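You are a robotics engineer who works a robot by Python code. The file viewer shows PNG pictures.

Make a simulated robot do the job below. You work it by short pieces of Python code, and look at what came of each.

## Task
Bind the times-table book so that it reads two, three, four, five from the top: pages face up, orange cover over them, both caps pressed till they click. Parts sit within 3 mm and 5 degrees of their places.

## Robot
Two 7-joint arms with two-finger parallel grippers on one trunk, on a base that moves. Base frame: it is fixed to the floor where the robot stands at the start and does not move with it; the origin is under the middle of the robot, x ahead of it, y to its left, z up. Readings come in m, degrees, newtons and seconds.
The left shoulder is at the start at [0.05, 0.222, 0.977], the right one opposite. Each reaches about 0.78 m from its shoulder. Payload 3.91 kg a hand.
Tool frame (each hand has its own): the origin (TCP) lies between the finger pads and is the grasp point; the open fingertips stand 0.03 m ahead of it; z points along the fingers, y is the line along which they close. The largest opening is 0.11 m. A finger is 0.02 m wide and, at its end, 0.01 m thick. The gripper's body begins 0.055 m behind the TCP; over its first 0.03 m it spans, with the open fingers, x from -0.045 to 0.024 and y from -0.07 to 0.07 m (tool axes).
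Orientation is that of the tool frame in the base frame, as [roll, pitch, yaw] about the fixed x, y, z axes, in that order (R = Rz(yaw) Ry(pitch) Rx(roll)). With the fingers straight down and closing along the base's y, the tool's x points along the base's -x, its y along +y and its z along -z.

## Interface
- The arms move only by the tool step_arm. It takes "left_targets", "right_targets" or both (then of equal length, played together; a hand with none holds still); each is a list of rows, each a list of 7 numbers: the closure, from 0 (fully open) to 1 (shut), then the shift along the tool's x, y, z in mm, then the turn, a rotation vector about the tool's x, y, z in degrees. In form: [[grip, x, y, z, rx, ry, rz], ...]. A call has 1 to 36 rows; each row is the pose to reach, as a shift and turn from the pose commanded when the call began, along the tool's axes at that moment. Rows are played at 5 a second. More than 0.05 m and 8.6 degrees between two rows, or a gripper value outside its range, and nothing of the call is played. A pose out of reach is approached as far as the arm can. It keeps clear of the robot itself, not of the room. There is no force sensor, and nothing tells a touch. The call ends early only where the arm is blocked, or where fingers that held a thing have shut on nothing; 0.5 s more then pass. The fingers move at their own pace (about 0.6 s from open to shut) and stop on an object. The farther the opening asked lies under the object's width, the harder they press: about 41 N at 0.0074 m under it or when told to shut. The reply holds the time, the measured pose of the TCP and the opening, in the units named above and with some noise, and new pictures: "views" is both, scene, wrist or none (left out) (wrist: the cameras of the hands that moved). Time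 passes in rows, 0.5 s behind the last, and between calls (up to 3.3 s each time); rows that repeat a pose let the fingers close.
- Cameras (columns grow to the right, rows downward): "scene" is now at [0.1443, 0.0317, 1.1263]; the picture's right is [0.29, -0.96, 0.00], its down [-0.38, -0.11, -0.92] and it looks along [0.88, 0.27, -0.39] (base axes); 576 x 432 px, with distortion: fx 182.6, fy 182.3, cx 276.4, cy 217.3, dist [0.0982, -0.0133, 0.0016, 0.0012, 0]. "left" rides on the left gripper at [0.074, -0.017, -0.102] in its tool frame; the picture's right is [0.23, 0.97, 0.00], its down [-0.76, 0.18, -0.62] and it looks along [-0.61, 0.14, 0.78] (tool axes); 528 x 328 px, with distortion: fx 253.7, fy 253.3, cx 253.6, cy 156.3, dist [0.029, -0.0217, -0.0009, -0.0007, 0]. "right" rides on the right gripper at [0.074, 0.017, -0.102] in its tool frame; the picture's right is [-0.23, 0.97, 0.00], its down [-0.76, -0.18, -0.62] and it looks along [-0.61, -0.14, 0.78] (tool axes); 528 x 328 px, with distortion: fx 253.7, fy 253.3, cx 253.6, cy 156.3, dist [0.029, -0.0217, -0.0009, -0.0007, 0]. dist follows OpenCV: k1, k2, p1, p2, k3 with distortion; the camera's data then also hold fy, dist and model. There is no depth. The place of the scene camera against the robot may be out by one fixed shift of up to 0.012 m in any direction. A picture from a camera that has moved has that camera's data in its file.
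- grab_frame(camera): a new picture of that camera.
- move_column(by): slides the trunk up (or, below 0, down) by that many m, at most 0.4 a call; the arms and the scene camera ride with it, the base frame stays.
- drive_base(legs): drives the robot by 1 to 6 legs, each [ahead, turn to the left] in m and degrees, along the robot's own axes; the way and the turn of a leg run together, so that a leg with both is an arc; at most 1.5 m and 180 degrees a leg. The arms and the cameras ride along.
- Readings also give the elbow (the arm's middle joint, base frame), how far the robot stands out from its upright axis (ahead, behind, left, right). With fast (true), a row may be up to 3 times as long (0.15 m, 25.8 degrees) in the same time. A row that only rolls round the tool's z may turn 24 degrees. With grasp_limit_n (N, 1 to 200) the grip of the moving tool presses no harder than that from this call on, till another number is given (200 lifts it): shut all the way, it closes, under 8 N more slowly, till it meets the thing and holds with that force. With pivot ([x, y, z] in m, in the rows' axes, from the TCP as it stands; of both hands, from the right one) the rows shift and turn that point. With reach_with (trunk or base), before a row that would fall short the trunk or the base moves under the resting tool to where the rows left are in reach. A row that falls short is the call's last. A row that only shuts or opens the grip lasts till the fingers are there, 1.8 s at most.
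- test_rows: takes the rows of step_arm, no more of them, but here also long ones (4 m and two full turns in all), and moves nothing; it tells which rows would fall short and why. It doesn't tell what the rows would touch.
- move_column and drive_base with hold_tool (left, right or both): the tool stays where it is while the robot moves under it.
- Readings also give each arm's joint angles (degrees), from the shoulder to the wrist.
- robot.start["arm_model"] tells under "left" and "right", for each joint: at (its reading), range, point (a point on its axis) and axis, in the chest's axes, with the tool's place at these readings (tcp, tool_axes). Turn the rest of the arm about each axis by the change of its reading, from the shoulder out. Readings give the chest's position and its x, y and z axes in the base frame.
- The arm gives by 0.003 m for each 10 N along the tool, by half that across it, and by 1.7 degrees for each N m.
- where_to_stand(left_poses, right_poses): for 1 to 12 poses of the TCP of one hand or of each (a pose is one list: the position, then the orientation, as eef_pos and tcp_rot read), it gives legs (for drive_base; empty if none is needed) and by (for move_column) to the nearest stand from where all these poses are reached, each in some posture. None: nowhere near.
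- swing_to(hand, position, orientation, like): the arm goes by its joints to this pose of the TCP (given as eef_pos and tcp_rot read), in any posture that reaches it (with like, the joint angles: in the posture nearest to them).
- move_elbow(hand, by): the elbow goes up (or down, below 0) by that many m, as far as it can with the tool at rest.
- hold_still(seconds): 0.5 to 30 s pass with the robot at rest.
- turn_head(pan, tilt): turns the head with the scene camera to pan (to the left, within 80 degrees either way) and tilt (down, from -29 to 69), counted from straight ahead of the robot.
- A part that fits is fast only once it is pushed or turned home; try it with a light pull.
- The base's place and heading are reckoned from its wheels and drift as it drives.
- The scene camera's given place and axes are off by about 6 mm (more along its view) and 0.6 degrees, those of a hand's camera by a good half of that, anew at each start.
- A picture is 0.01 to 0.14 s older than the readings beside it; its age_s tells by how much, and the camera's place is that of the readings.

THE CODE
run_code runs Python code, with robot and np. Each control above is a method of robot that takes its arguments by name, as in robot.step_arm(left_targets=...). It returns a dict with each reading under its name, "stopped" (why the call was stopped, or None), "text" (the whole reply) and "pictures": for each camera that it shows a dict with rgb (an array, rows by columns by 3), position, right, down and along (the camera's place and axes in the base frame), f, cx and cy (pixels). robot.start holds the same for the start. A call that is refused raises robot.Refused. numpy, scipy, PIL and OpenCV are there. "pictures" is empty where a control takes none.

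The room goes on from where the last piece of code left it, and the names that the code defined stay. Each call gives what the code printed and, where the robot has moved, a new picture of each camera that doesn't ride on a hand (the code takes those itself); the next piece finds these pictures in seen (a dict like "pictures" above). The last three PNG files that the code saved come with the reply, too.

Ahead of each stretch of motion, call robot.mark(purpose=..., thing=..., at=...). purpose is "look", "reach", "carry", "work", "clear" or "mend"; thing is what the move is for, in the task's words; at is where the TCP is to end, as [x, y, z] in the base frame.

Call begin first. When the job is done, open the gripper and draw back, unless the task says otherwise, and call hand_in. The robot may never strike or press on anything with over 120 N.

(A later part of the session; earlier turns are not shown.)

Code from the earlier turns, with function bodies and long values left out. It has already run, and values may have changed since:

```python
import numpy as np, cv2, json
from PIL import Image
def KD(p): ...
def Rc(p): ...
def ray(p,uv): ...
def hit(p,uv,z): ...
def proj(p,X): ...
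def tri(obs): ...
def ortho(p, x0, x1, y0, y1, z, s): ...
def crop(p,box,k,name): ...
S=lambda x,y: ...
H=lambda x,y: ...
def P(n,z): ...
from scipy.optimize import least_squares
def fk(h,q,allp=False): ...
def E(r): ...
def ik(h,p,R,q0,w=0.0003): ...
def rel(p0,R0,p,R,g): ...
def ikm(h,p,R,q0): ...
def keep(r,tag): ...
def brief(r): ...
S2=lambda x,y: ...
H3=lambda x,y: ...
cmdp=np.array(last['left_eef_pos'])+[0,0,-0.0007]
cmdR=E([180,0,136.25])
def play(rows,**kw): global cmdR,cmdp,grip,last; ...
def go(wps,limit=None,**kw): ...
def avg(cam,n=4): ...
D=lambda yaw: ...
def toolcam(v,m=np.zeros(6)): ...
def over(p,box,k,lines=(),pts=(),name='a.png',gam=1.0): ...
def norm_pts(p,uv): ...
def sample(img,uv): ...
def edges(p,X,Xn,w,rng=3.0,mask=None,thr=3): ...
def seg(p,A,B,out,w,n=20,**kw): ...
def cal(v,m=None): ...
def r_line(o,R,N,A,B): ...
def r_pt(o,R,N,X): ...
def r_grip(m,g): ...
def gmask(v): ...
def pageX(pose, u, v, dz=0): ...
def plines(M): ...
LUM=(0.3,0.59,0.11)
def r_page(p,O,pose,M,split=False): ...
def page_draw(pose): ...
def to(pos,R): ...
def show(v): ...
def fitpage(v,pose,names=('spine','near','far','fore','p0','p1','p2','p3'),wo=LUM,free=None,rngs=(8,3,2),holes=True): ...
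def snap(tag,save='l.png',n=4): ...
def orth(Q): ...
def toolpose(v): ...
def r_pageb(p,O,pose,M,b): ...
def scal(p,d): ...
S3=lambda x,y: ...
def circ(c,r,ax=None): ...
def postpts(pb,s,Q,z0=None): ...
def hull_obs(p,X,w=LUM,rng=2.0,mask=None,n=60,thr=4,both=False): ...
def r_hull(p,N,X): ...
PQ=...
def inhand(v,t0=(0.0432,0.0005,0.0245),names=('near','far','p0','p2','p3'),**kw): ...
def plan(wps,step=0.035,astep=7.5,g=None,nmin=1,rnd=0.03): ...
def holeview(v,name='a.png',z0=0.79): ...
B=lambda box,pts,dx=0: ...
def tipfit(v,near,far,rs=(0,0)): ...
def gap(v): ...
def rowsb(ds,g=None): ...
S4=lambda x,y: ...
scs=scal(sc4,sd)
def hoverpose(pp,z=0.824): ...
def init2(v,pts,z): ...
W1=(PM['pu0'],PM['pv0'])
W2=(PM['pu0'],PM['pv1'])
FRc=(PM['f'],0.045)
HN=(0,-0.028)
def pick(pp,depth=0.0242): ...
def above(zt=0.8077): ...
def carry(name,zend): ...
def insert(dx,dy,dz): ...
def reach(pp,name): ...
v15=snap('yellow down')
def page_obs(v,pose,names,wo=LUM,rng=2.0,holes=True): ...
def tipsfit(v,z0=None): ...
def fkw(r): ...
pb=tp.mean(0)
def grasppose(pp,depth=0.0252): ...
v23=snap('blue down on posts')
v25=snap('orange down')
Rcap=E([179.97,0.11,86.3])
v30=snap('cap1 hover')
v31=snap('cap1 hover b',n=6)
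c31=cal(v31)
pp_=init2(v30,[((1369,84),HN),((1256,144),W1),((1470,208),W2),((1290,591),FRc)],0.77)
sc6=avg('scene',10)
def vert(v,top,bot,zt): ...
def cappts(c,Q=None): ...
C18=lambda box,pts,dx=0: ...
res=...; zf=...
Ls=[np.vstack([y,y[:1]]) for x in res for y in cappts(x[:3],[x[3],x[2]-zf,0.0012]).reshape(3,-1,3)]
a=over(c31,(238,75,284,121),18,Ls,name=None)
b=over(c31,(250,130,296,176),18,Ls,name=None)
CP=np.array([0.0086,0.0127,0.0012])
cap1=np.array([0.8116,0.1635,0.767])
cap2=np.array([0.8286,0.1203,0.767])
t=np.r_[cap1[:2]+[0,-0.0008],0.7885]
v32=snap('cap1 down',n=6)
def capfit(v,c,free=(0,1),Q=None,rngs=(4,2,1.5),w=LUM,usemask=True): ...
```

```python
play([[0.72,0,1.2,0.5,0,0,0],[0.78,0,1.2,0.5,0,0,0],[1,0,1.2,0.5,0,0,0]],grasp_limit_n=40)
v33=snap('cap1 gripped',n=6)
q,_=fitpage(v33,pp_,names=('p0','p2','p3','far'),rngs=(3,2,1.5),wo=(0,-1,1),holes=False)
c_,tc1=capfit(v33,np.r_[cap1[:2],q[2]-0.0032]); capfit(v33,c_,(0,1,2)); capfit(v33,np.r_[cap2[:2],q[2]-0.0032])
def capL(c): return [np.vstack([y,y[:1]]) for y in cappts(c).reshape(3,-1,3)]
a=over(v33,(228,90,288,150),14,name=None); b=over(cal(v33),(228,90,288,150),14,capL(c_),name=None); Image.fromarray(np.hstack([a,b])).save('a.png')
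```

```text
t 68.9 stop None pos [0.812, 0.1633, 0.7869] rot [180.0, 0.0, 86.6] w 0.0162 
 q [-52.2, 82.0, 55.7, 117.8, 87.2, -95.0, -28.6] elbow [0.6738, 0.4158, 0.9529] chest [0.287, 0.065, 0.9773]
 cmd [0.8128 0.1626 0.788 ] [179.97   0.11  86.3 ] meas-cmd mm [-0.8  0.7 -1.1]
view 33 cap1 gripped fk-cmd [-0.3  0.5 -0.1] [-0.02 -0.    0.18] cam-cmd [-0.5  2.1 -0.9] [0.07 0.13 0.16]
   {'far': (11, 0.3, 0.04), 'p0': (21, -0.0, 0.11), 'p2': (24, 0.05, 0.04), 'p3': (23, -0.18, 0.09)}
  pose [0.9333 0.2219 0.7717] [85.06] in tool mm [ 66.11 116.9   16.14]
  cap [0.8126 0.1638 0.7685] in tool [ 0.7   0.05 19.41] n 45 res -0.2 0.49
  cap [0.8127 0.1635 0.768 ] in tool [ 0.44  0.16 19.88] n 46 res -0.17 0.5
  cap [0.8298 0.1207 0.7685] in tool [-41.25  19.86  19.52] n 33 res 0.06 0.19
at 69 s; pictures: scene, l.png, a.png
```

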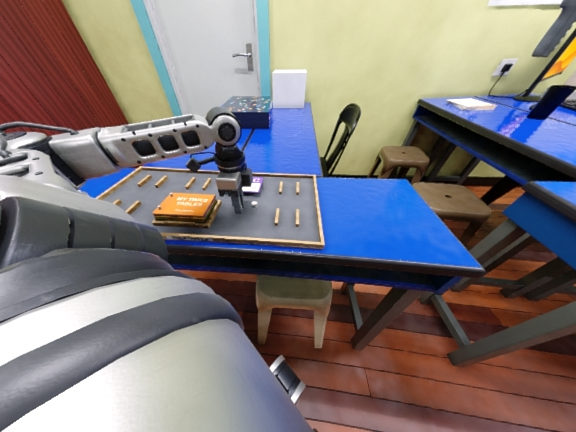

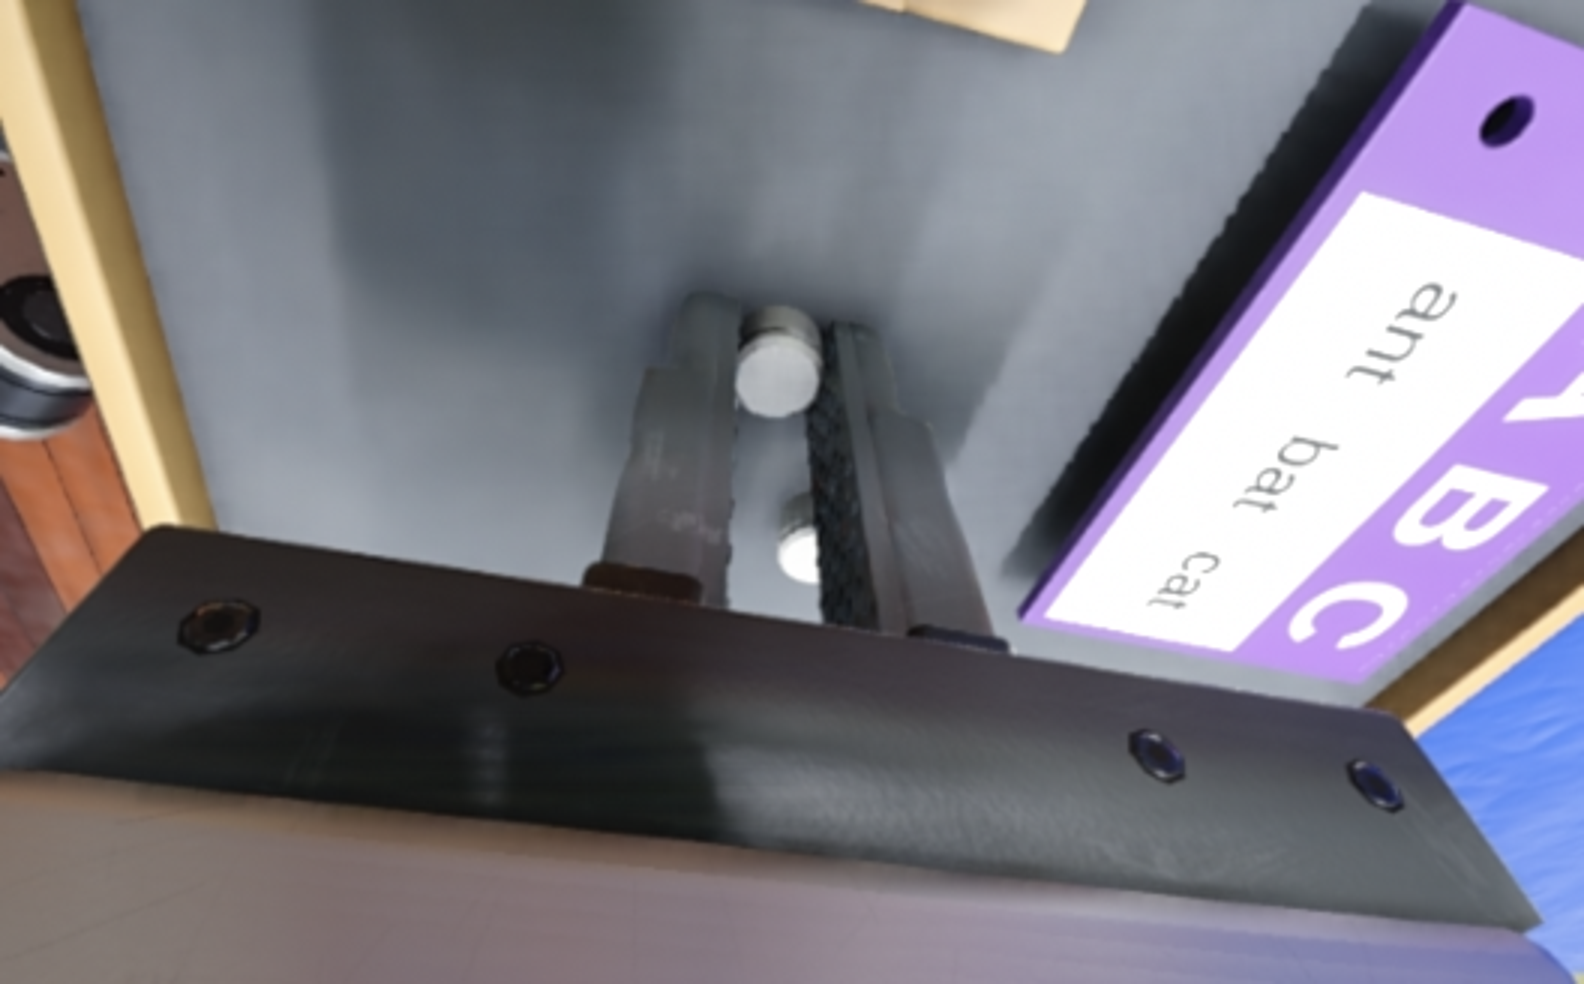

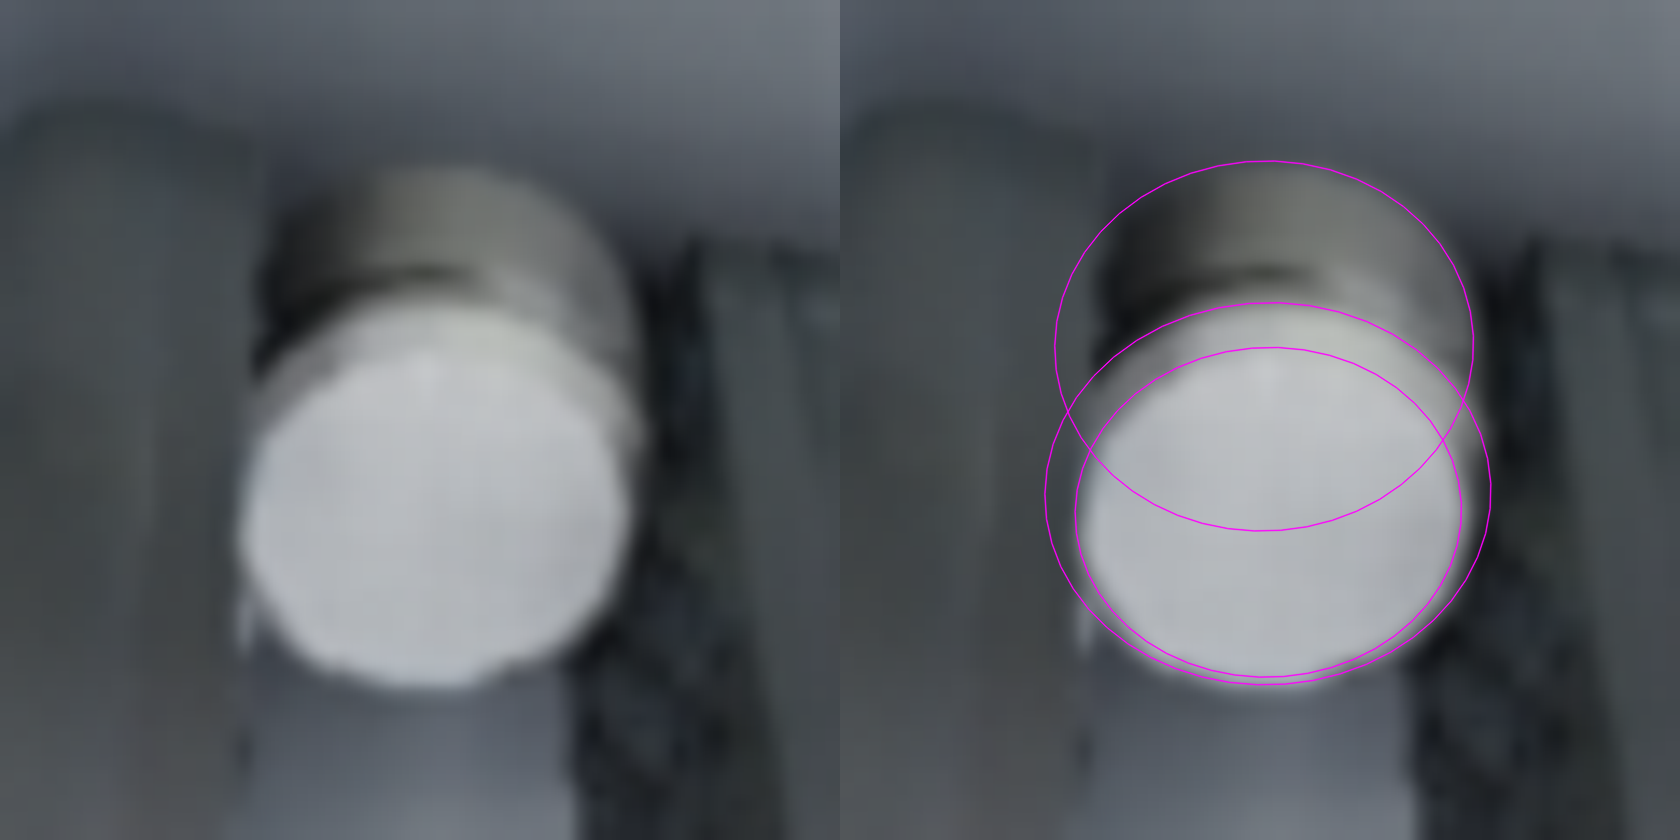

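```python
tcap=np.array([0.0003,0.00025,0.0199])
pb[:2]=[0.7962,0.3478]
def tipw(s,p=None): return postpts(pb if p is None else p,s,PQ)[96:].mean(0)
t=tipw(-1)+[0,0,0.0038]-Rcap@(tcap+[0,0,CP[1]])-[0.0001,0.001,0]; print(t)
robot.mark(purpose="carry",thing="first cap",at=[float(t[0]),float(t[1]),0.8245])
go([(np.r_[cmdp[:2],t[2]+0.014],cmdR),(t+[0,0,0.014],Rcap),(t,Rcap)],rnd=[0.025,0.02],step=0.03)
v34=snap('cap1 over post',n=6)
sc7=avg('scene',10); over(sc7,(140,180,200,230),20,name='b.png');
```

```text
[0.7679 0.3485 0.8373]
t 71.6 stop None pos [0.7675, 0.3494, 0.8361] rot [180.0, -0.1, 86.6] w 0.0162 
 q [-66.7, 51.9, 91.3, 118.3, 86.4, -114.0, -60.5] elbow [0.5377, 0.4774, 0.91] chest [0.287, 0.0651, 0.9777]
 cmd [0.7679 0.3485 0.8373] [179.97   0.11  86.3 ] meas-cmd mm [-0.4  0.9 -1.2]
view 34 cap1 over post fk-cmd [-0.3  1.   0.5] [ 0.06 -0.04  0.22] cam-cmd [-0.1  0.5  0.7] [0.1  0.05 0.16]
at 72 s; pictures: scene, l.png, b.png
```

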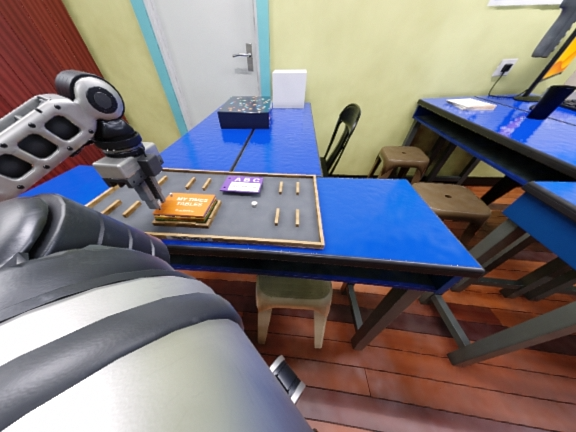

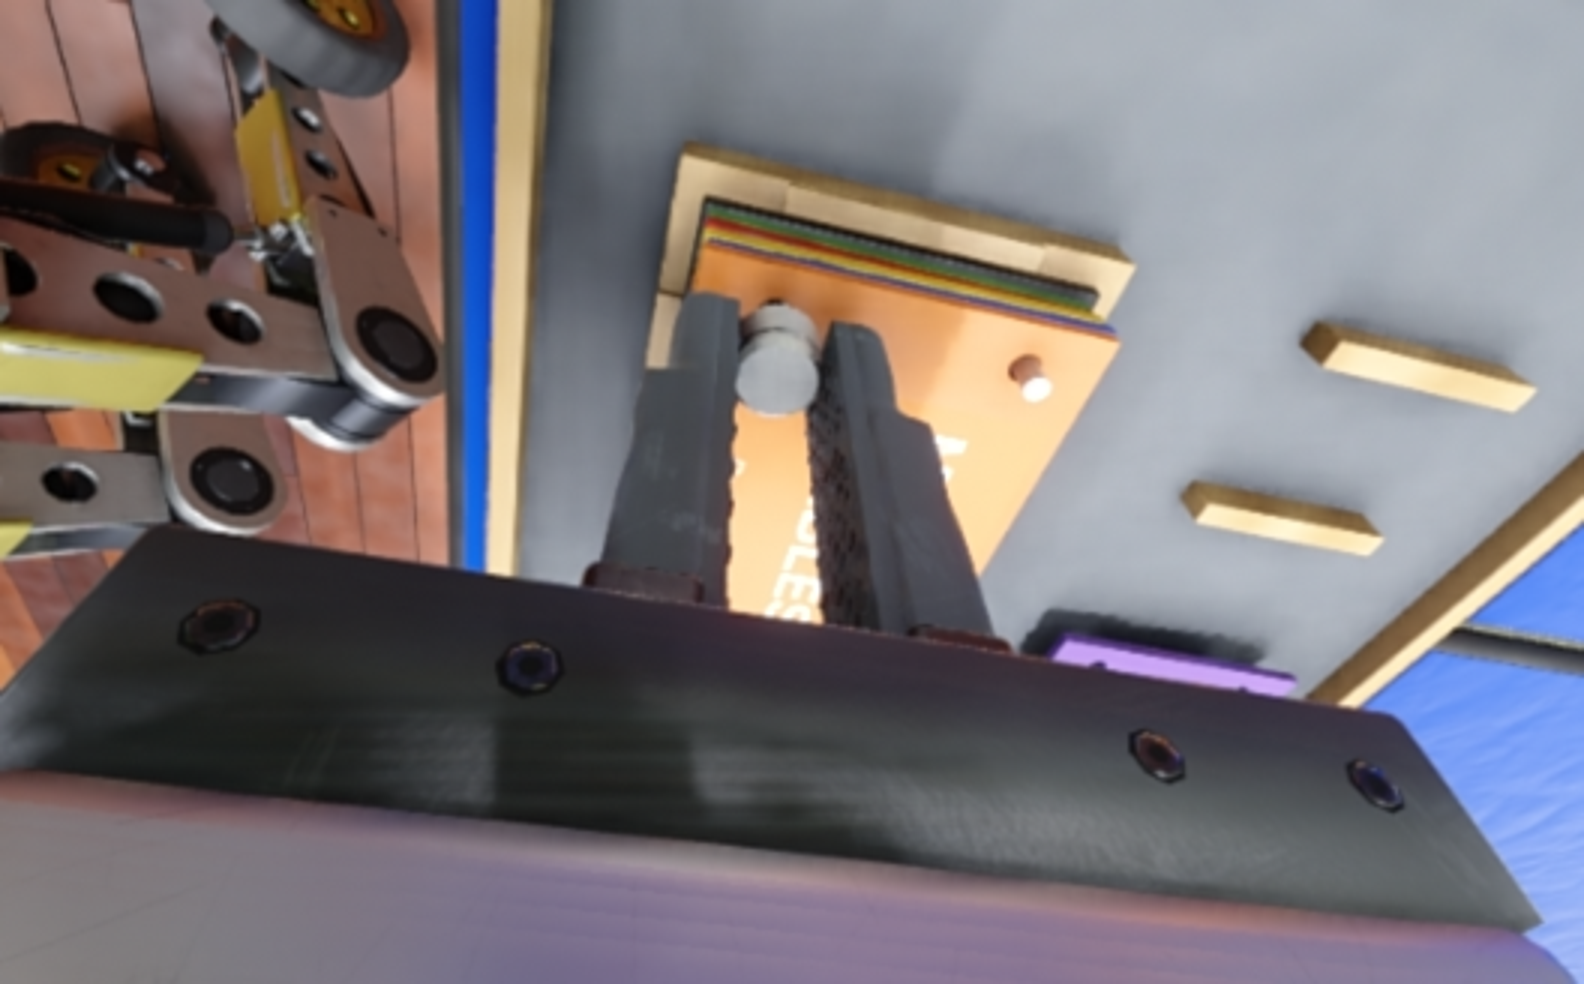

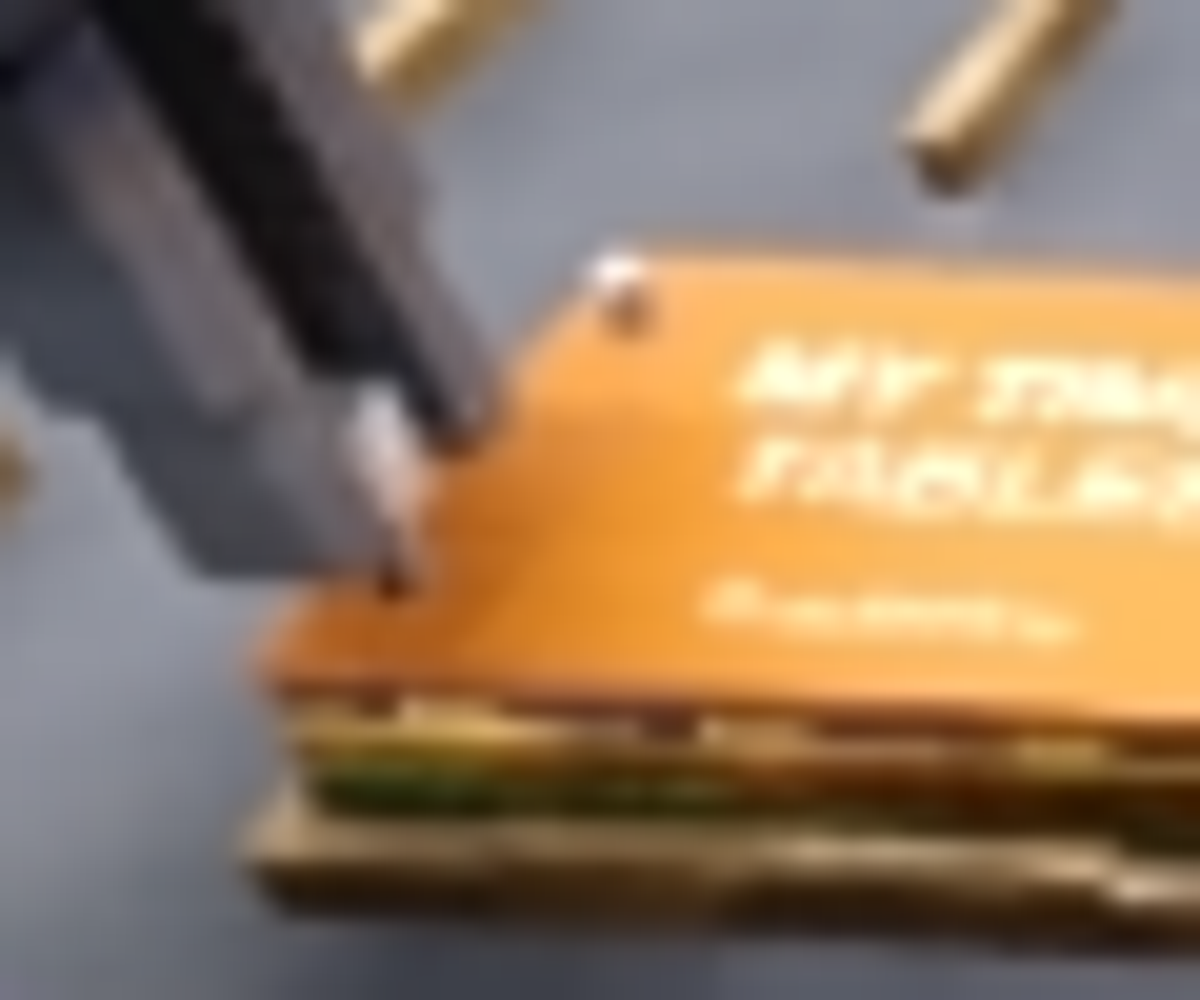

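```python
def onetip(v,s,dz=0,w=(0,0,1)):
    c=cal(v); x=np.zeros(2)
    for rg in (3,1.5):
        N=norm_pts(v,hull_obs(c,postpts(pb+np.r_[x,dz,0],s,PQ)[48:],w=w,rng=rg,n=30))
        r=least_squares(lambda x:r_hull(c,N,postpts(pb+np.r_[x,dz,0],s,PQ)[48:])/0.2,x,x_scale=1e-3,loss='cauchy'); x=r.x
    return pb+np.r_[x,dz,0]
def capoff(v,s,p):
    c=cal(v); return (tipw(s,p)-(c['Tt']+c['Rt']@(tcap+[0,0,CP[1]])))*1000
c34=cal(v34)
for dz in (-0.001,0,0.001):
    p=onetip(v34,1,dz); print(dz,(p-pb)[:2]*1000,'tip-cap',capoff(v34,-1,p))
pcov=np.array([0.7959,0.3479,0.7913,np.radians(86.27)])
q,O=fitpage(v34,pcov,names=('near','far'),wo=(1,0,-0.5),rngs=(2,1.5),holes=False,free=[0,2,3])
_,t_=capfit(v34,c34['Tt']+c34['Rt']@tcap,rngs=(1.5,1),w=(0,0,1))
p=onetip(v34,1)
Ls=page_draw(pcov+np.r_[(p-pb)[:2],0,0]); Ls=Ls[:4]+Ls[8:]+[np.vstack([x,x[:1]]) for s in (-1,1) for x in postpts(p,s,PQ,0.7913).reshape(3,-1,3)[1:]]+capL(c34['Tt']+c34['Rt']@tcap)
Image.fromarray(np.vstack([over(c34,(222,70,382,145),10,name=None),over(c34,(222,70,382,145),10,Ls,name=None)])).save('a.png')
```

```text
-0.001 [ 0.7721 -0.9152] tip-cap [ 1.1197 -0.9246 -5.2946]
0 [ 0.2373 -0.3596] tip-cap [ 0.5849 -0.369  -4.2946]
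0.001 [-0.2972  0.1954] tip-cap [ 0.0504  0.186  -3.2946]
   {'far': (11, 0.0, 0.04)}
  pose [0.8767 0.3479 0.6678] [86.08] in tool mm [  5.23 108.8  170.08]
  cap [0.7674 0.3494 0.8179] in tool [-0.07 -0.24 19.9 ] n 27 res 0.12 0.5
at 72 s; pictures: a.png
```

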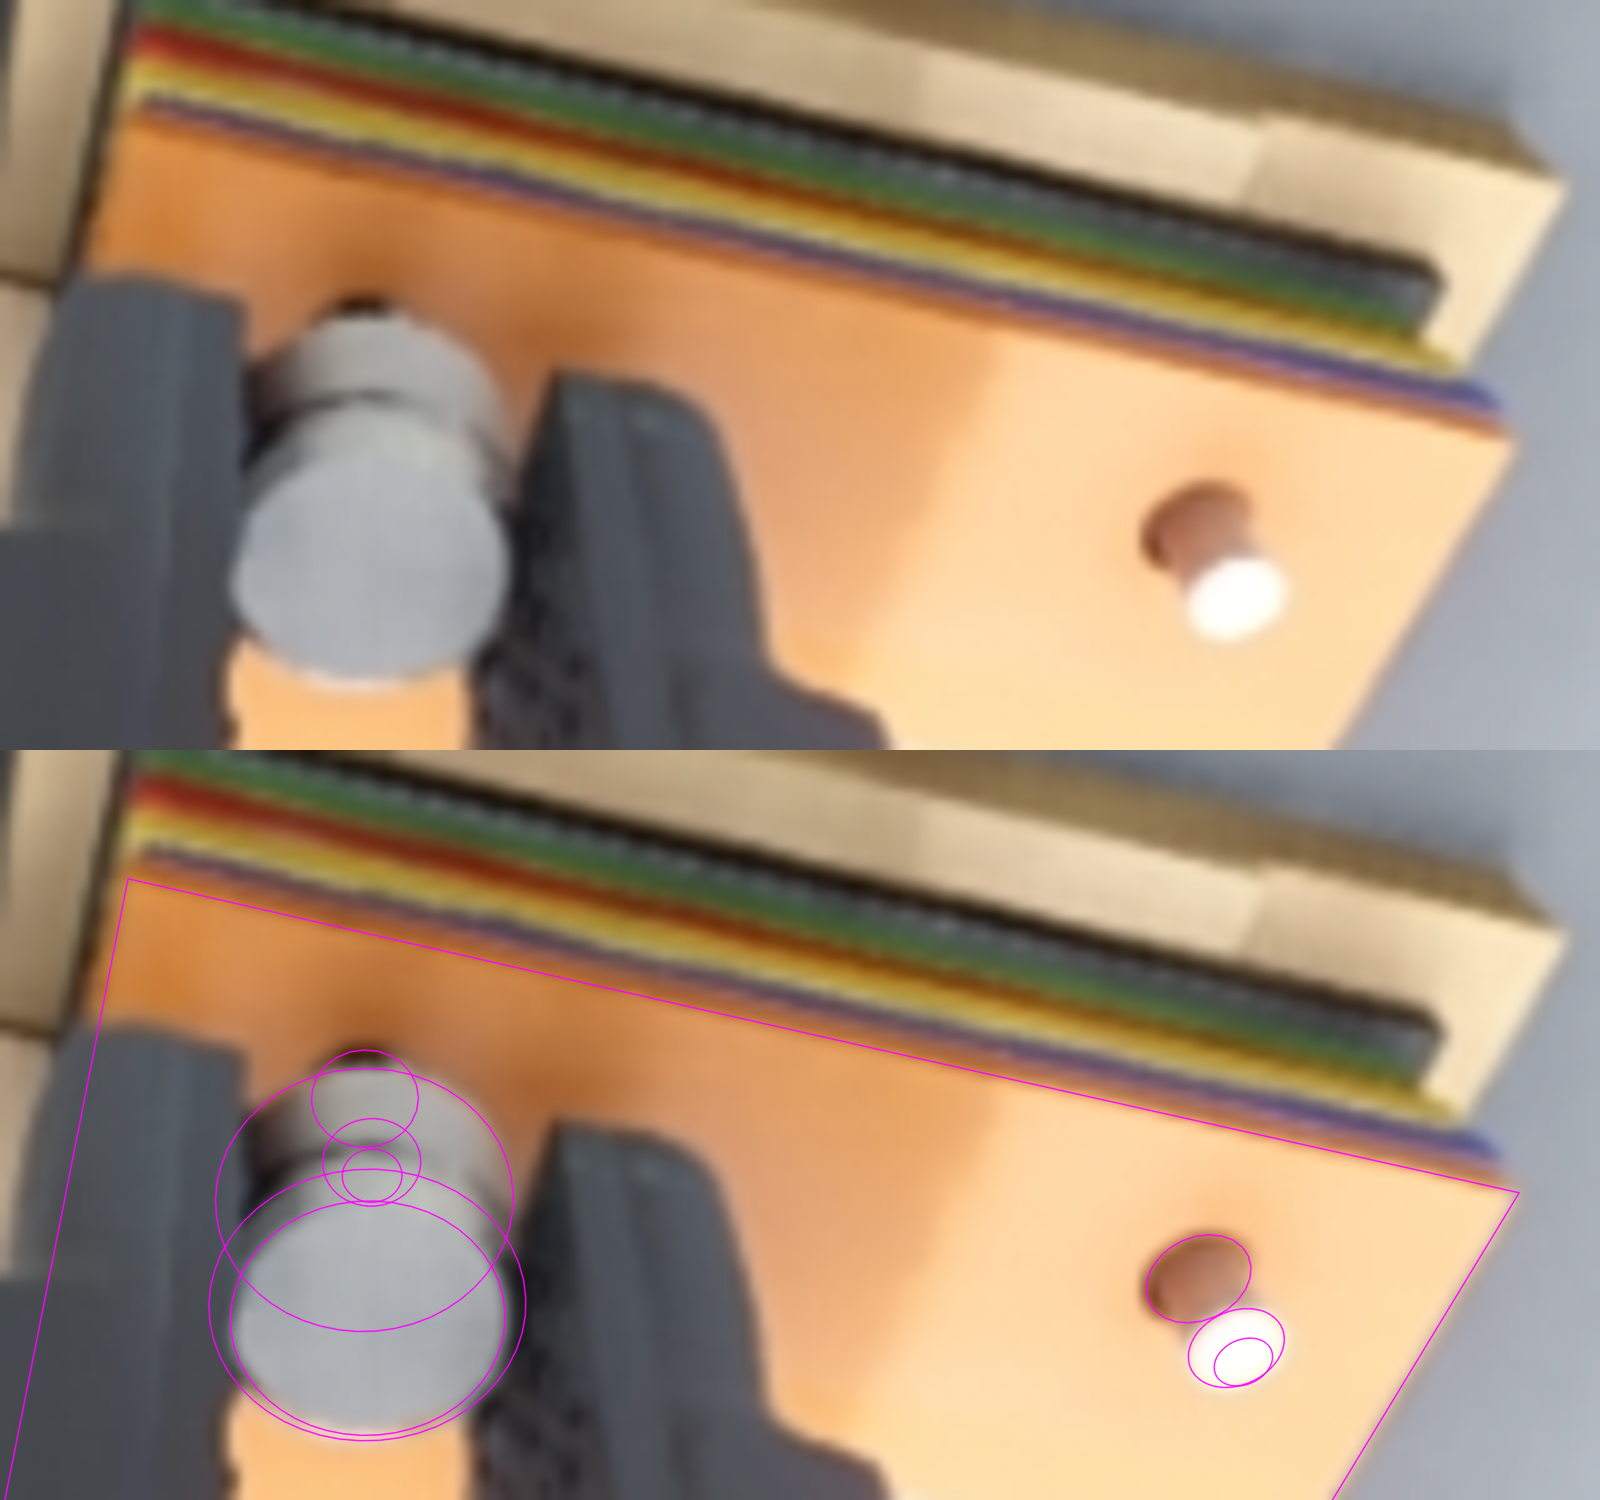

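```python
play(rowsb([(0.2,0,-1.5),(0.2,0,-3),(0.2,0,-4.4),(0.2,0,-5.8),(0.2,0,-7.4),(0.2,0,-9)]))
v35=snap('cap1 half on',n=4)
def capview(v,s,name='a.png'):
    c=cal(v); p=onetip(v,-s); print('shift',(p-pb)[:2]*1000,'tip-cap',capoff(v,s,p))
    Ls=page_draw(pcov+np.r_[(p-pb)[:2],0,0]); Ls=Ls[:4]+Ls[8:]+[np.vstack([x,x[:1]]) for s in (-1,1) for x in postpts(p,s,PQ,0.7913).reshape(3,-1,3)[1:]]+capL(c['Tt']+c['Rt']@tcap)
    Image.fromarray(np.vstack([over(c,(222,75,392,150),9,name=None),over(c,(222,75,392,150),9,Ls,name=None)])).save(name)
capview(v35,-1)
```

```text
t 73.1 stop None pos [0.768, 0.349, 0.828] rot [180.0, -0.1, 86.6] w 0.0162 
 q [-64.4, 51.2, 88.4, 118.5, 84.5, -113.8, -61.0] elbow [0.535, 0.4772, 0.9034] chest [0.2872, 0.0661, 0.978]
 cmd [0.7681 0.3485 0.8283] [179.97   0.11  86.3 ] meas-cmd mm [-0.1  0.5 -0.3]
view 35 cap1 half on fk-cmd [-0.1  0.7 -1. ] [0.05 0.11 0.19] cam-cmd [ 0.2  1.8 -0.3] [0.14 0.05 0.18]
shift [-0.806   0.2917] tip-cap [-0.7036  0.5951  6.1889]
at 73 s; pictures: scene, l.png, a.png
```

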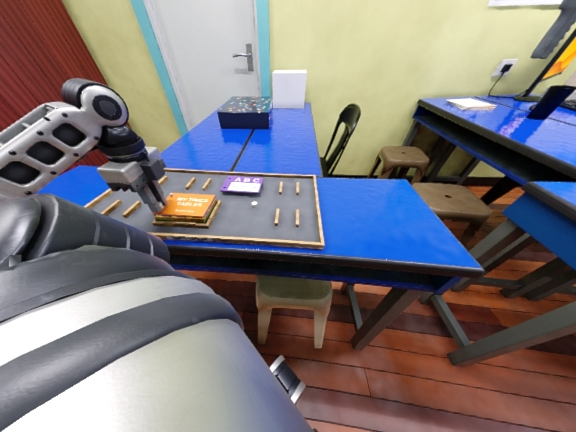

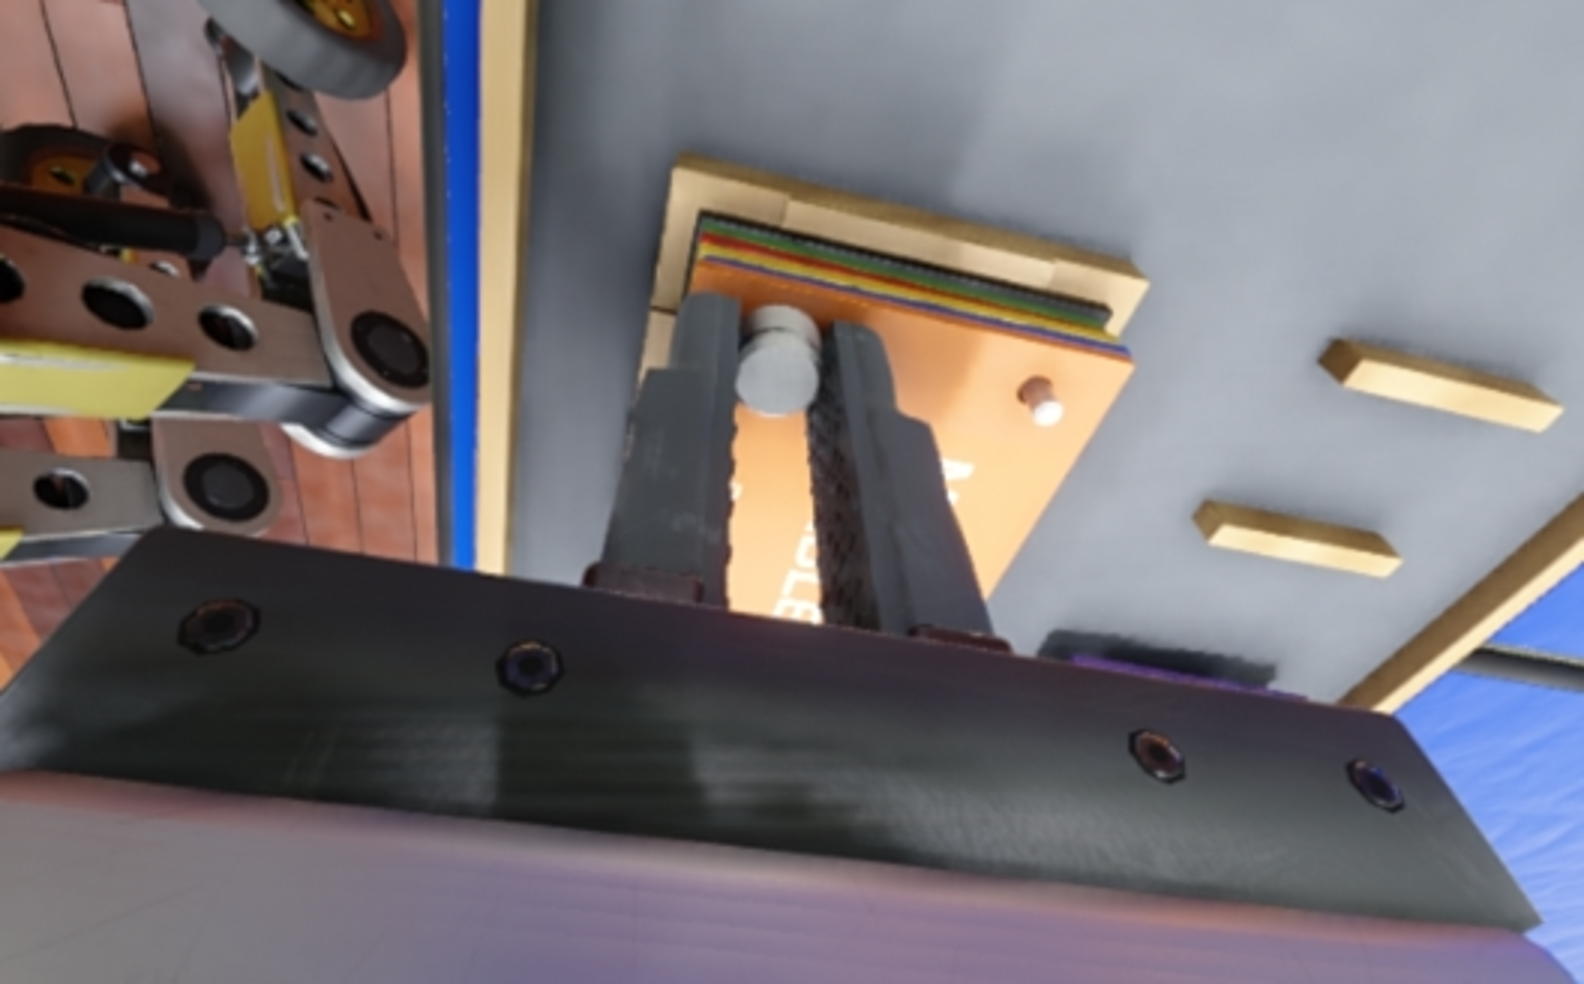

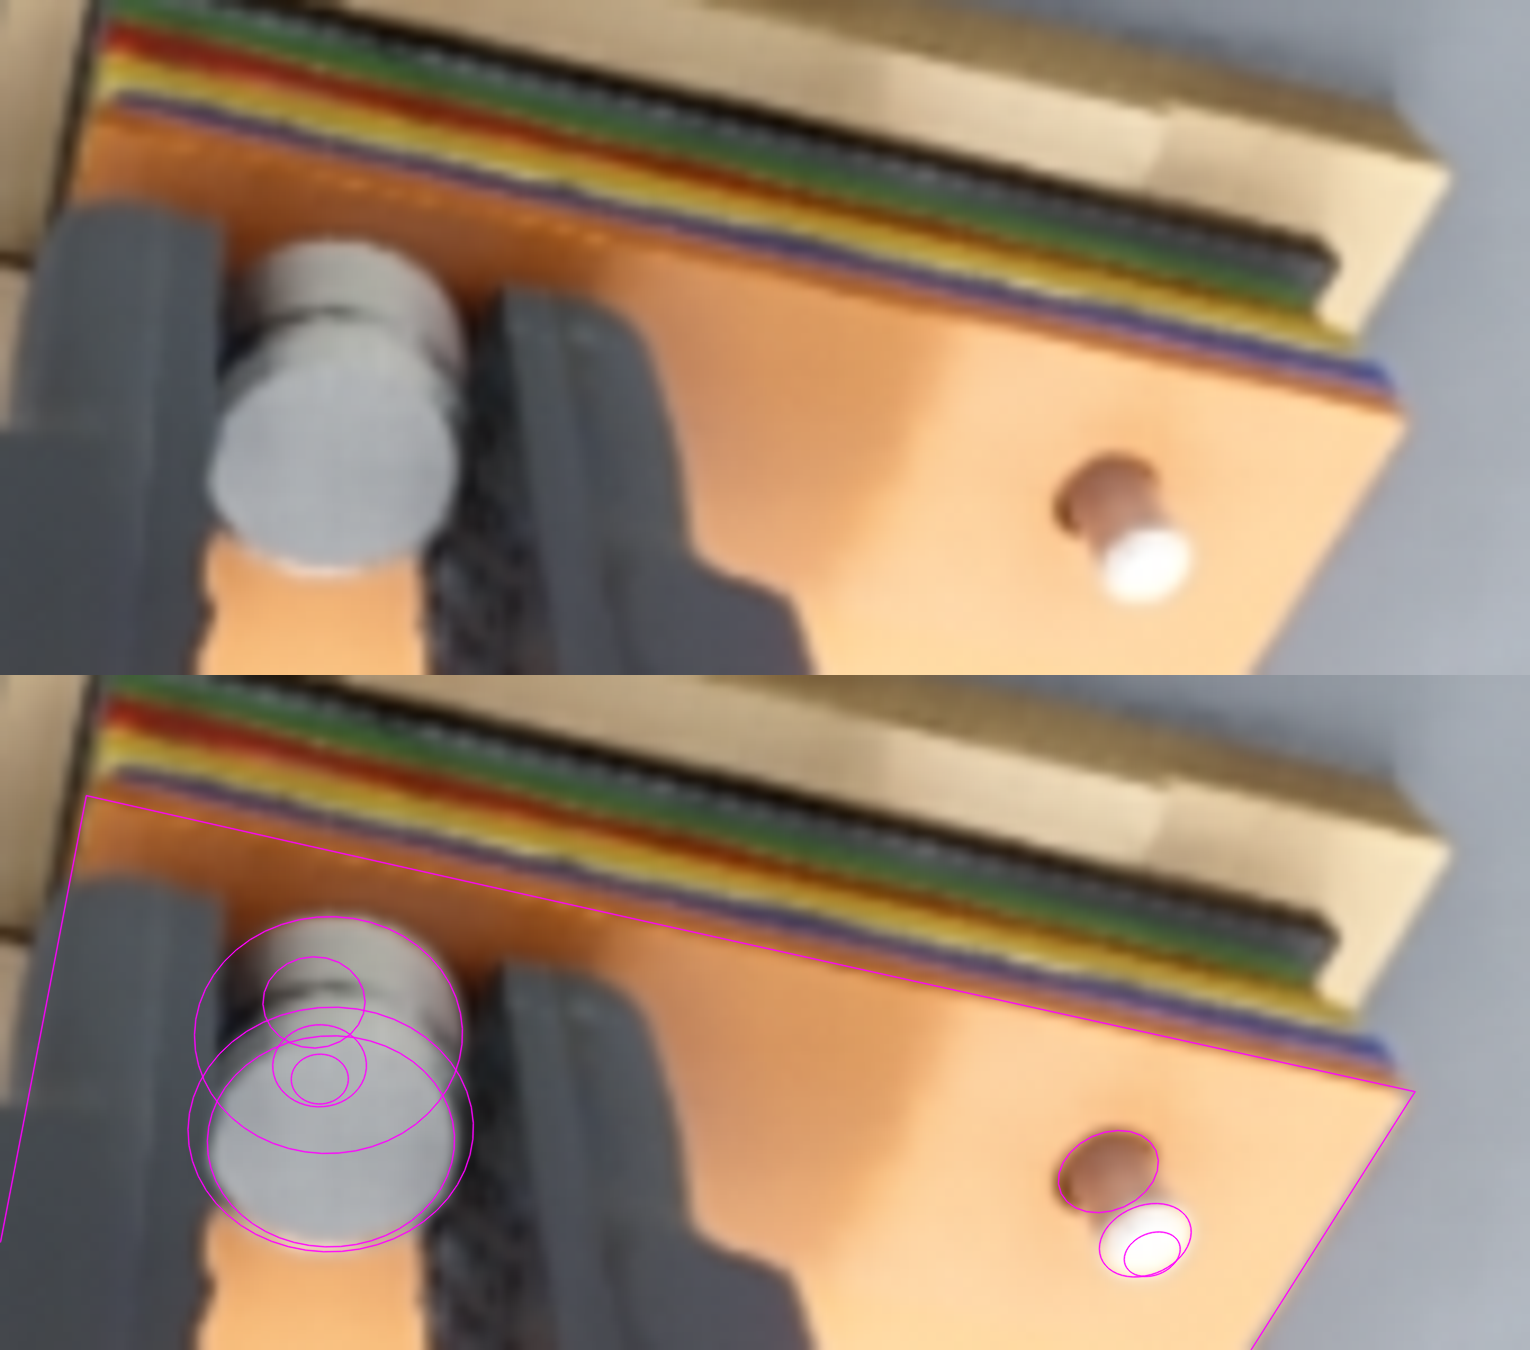

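```python
robot.mark(purpose="work",thing="first cap",at=[0.768,0.3485,0.824])
play(rowsb([(0,0,-2.5),(0,0,-5),(0,0,-7.5),(0,0,-10),(0,0,-12),(0,0,-13),(0,0,-13)]))
v36=snap('cap1 pressed',n=4); capview(v36,-1)
def track(va,vb,feats):
    """feats: (pixel x3 in va, z). tool shift of vb against its FK pose, taking va as right"""
    ca=cal(va); X=np.array([hit(ca,H3(*u),z) for u,z in feats]); ua=proj(ca,X).astype(np.float32); ub=proj(cal(vb),X).astype(np.float32)
    g=lambda v:cv2.cvtColor(v['rgb'],cv2.COLOR_RGB2GRAY).astype(np.float32)
    def nz(a): 
        m=cv2.GaussianBlur(a,(0,0),5); s=np.sqrt(cv2.GaussianBlur((a-m)**2,(0,0),5))+6; return np.clip(128+50*(a-m)/s,0,255).astype(np.uint8)
    ub,st,_=cv2.calcOpticalFlowPyrLK(nz(g(va)),nz(g(vb)),ua,ub.copy(),winSize=(11,11),maxLevel=1,flags=cv2.OPTFLOW_USE_INITIAL_FLOW,criteria=(3,50,1e-3))
    r=least_squares(lambda d:np.r_[(proj(cal(dict(vb,d=d)),X)-ub).ravel()/0.15,d[3:]/0.0015],np.zeros(6),x_scale=1e-3,loss='soft_l1')
    T=cal(dict(vb,d=r.x))['Tt']; print('  ',vb['tag'],'TCP by vision',T,'vs',va['tag'],((T-ca['Tt'])*1000).round(2),'res px',(r.fun[:-3].std()*.15).round(2)); return T
F34=[((682,152),0.7675),((1136,266),0.7675),((1036,389),0.8005),((1316,365),0.766),((1513,412),0.766),((1196,522),0.766),((1369,555),0.766),((1119,341),0.7913),((707,200),0.7715)]
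for v in (v35,v36): track(v34,v,F34)
```

```text
t 74.6 stop None pos [0.7682, 0.3492, 0.824] rot [179.6, -0.2, 86.4] w 0.0162 
 q [-62.0, 50.7, 86.8, 118.8, 82.8, -114.5, -61.5] elbow [0.5373, 0.4725, 0.8929] chest [0.2853, 0.0654, 0.9779]
 cmd [0.7681 0.3485 0.8153] [179.97   0.11  86.3 ] meas-cmd mm [0.1 0.7 8.7]
view 36 cap1 pressed fk-cmd [0.4 0.9 8.1] [ 0.21 -0.28  0.11] cam-cmd [ 0.4 -0.1  9.6] [ 0.25 -0.4   0.14]
shift [0.0172 0.9148] tip-cap [-0.6007  0.8626 10.1368]
   cap1 half on TCP by vision [0.7683 0.3492 0.8284] vs cap1 over post [ 0.68 -0.24 -9.37] res px 0.15
   cap1 pressed TCP by vision [0.7678 0.3489 0.8247] vs cap1 over post [  0.18  -0.51 -13.03] res px 0.16
at 75 s; pictures: scene, l.png, a.png
```

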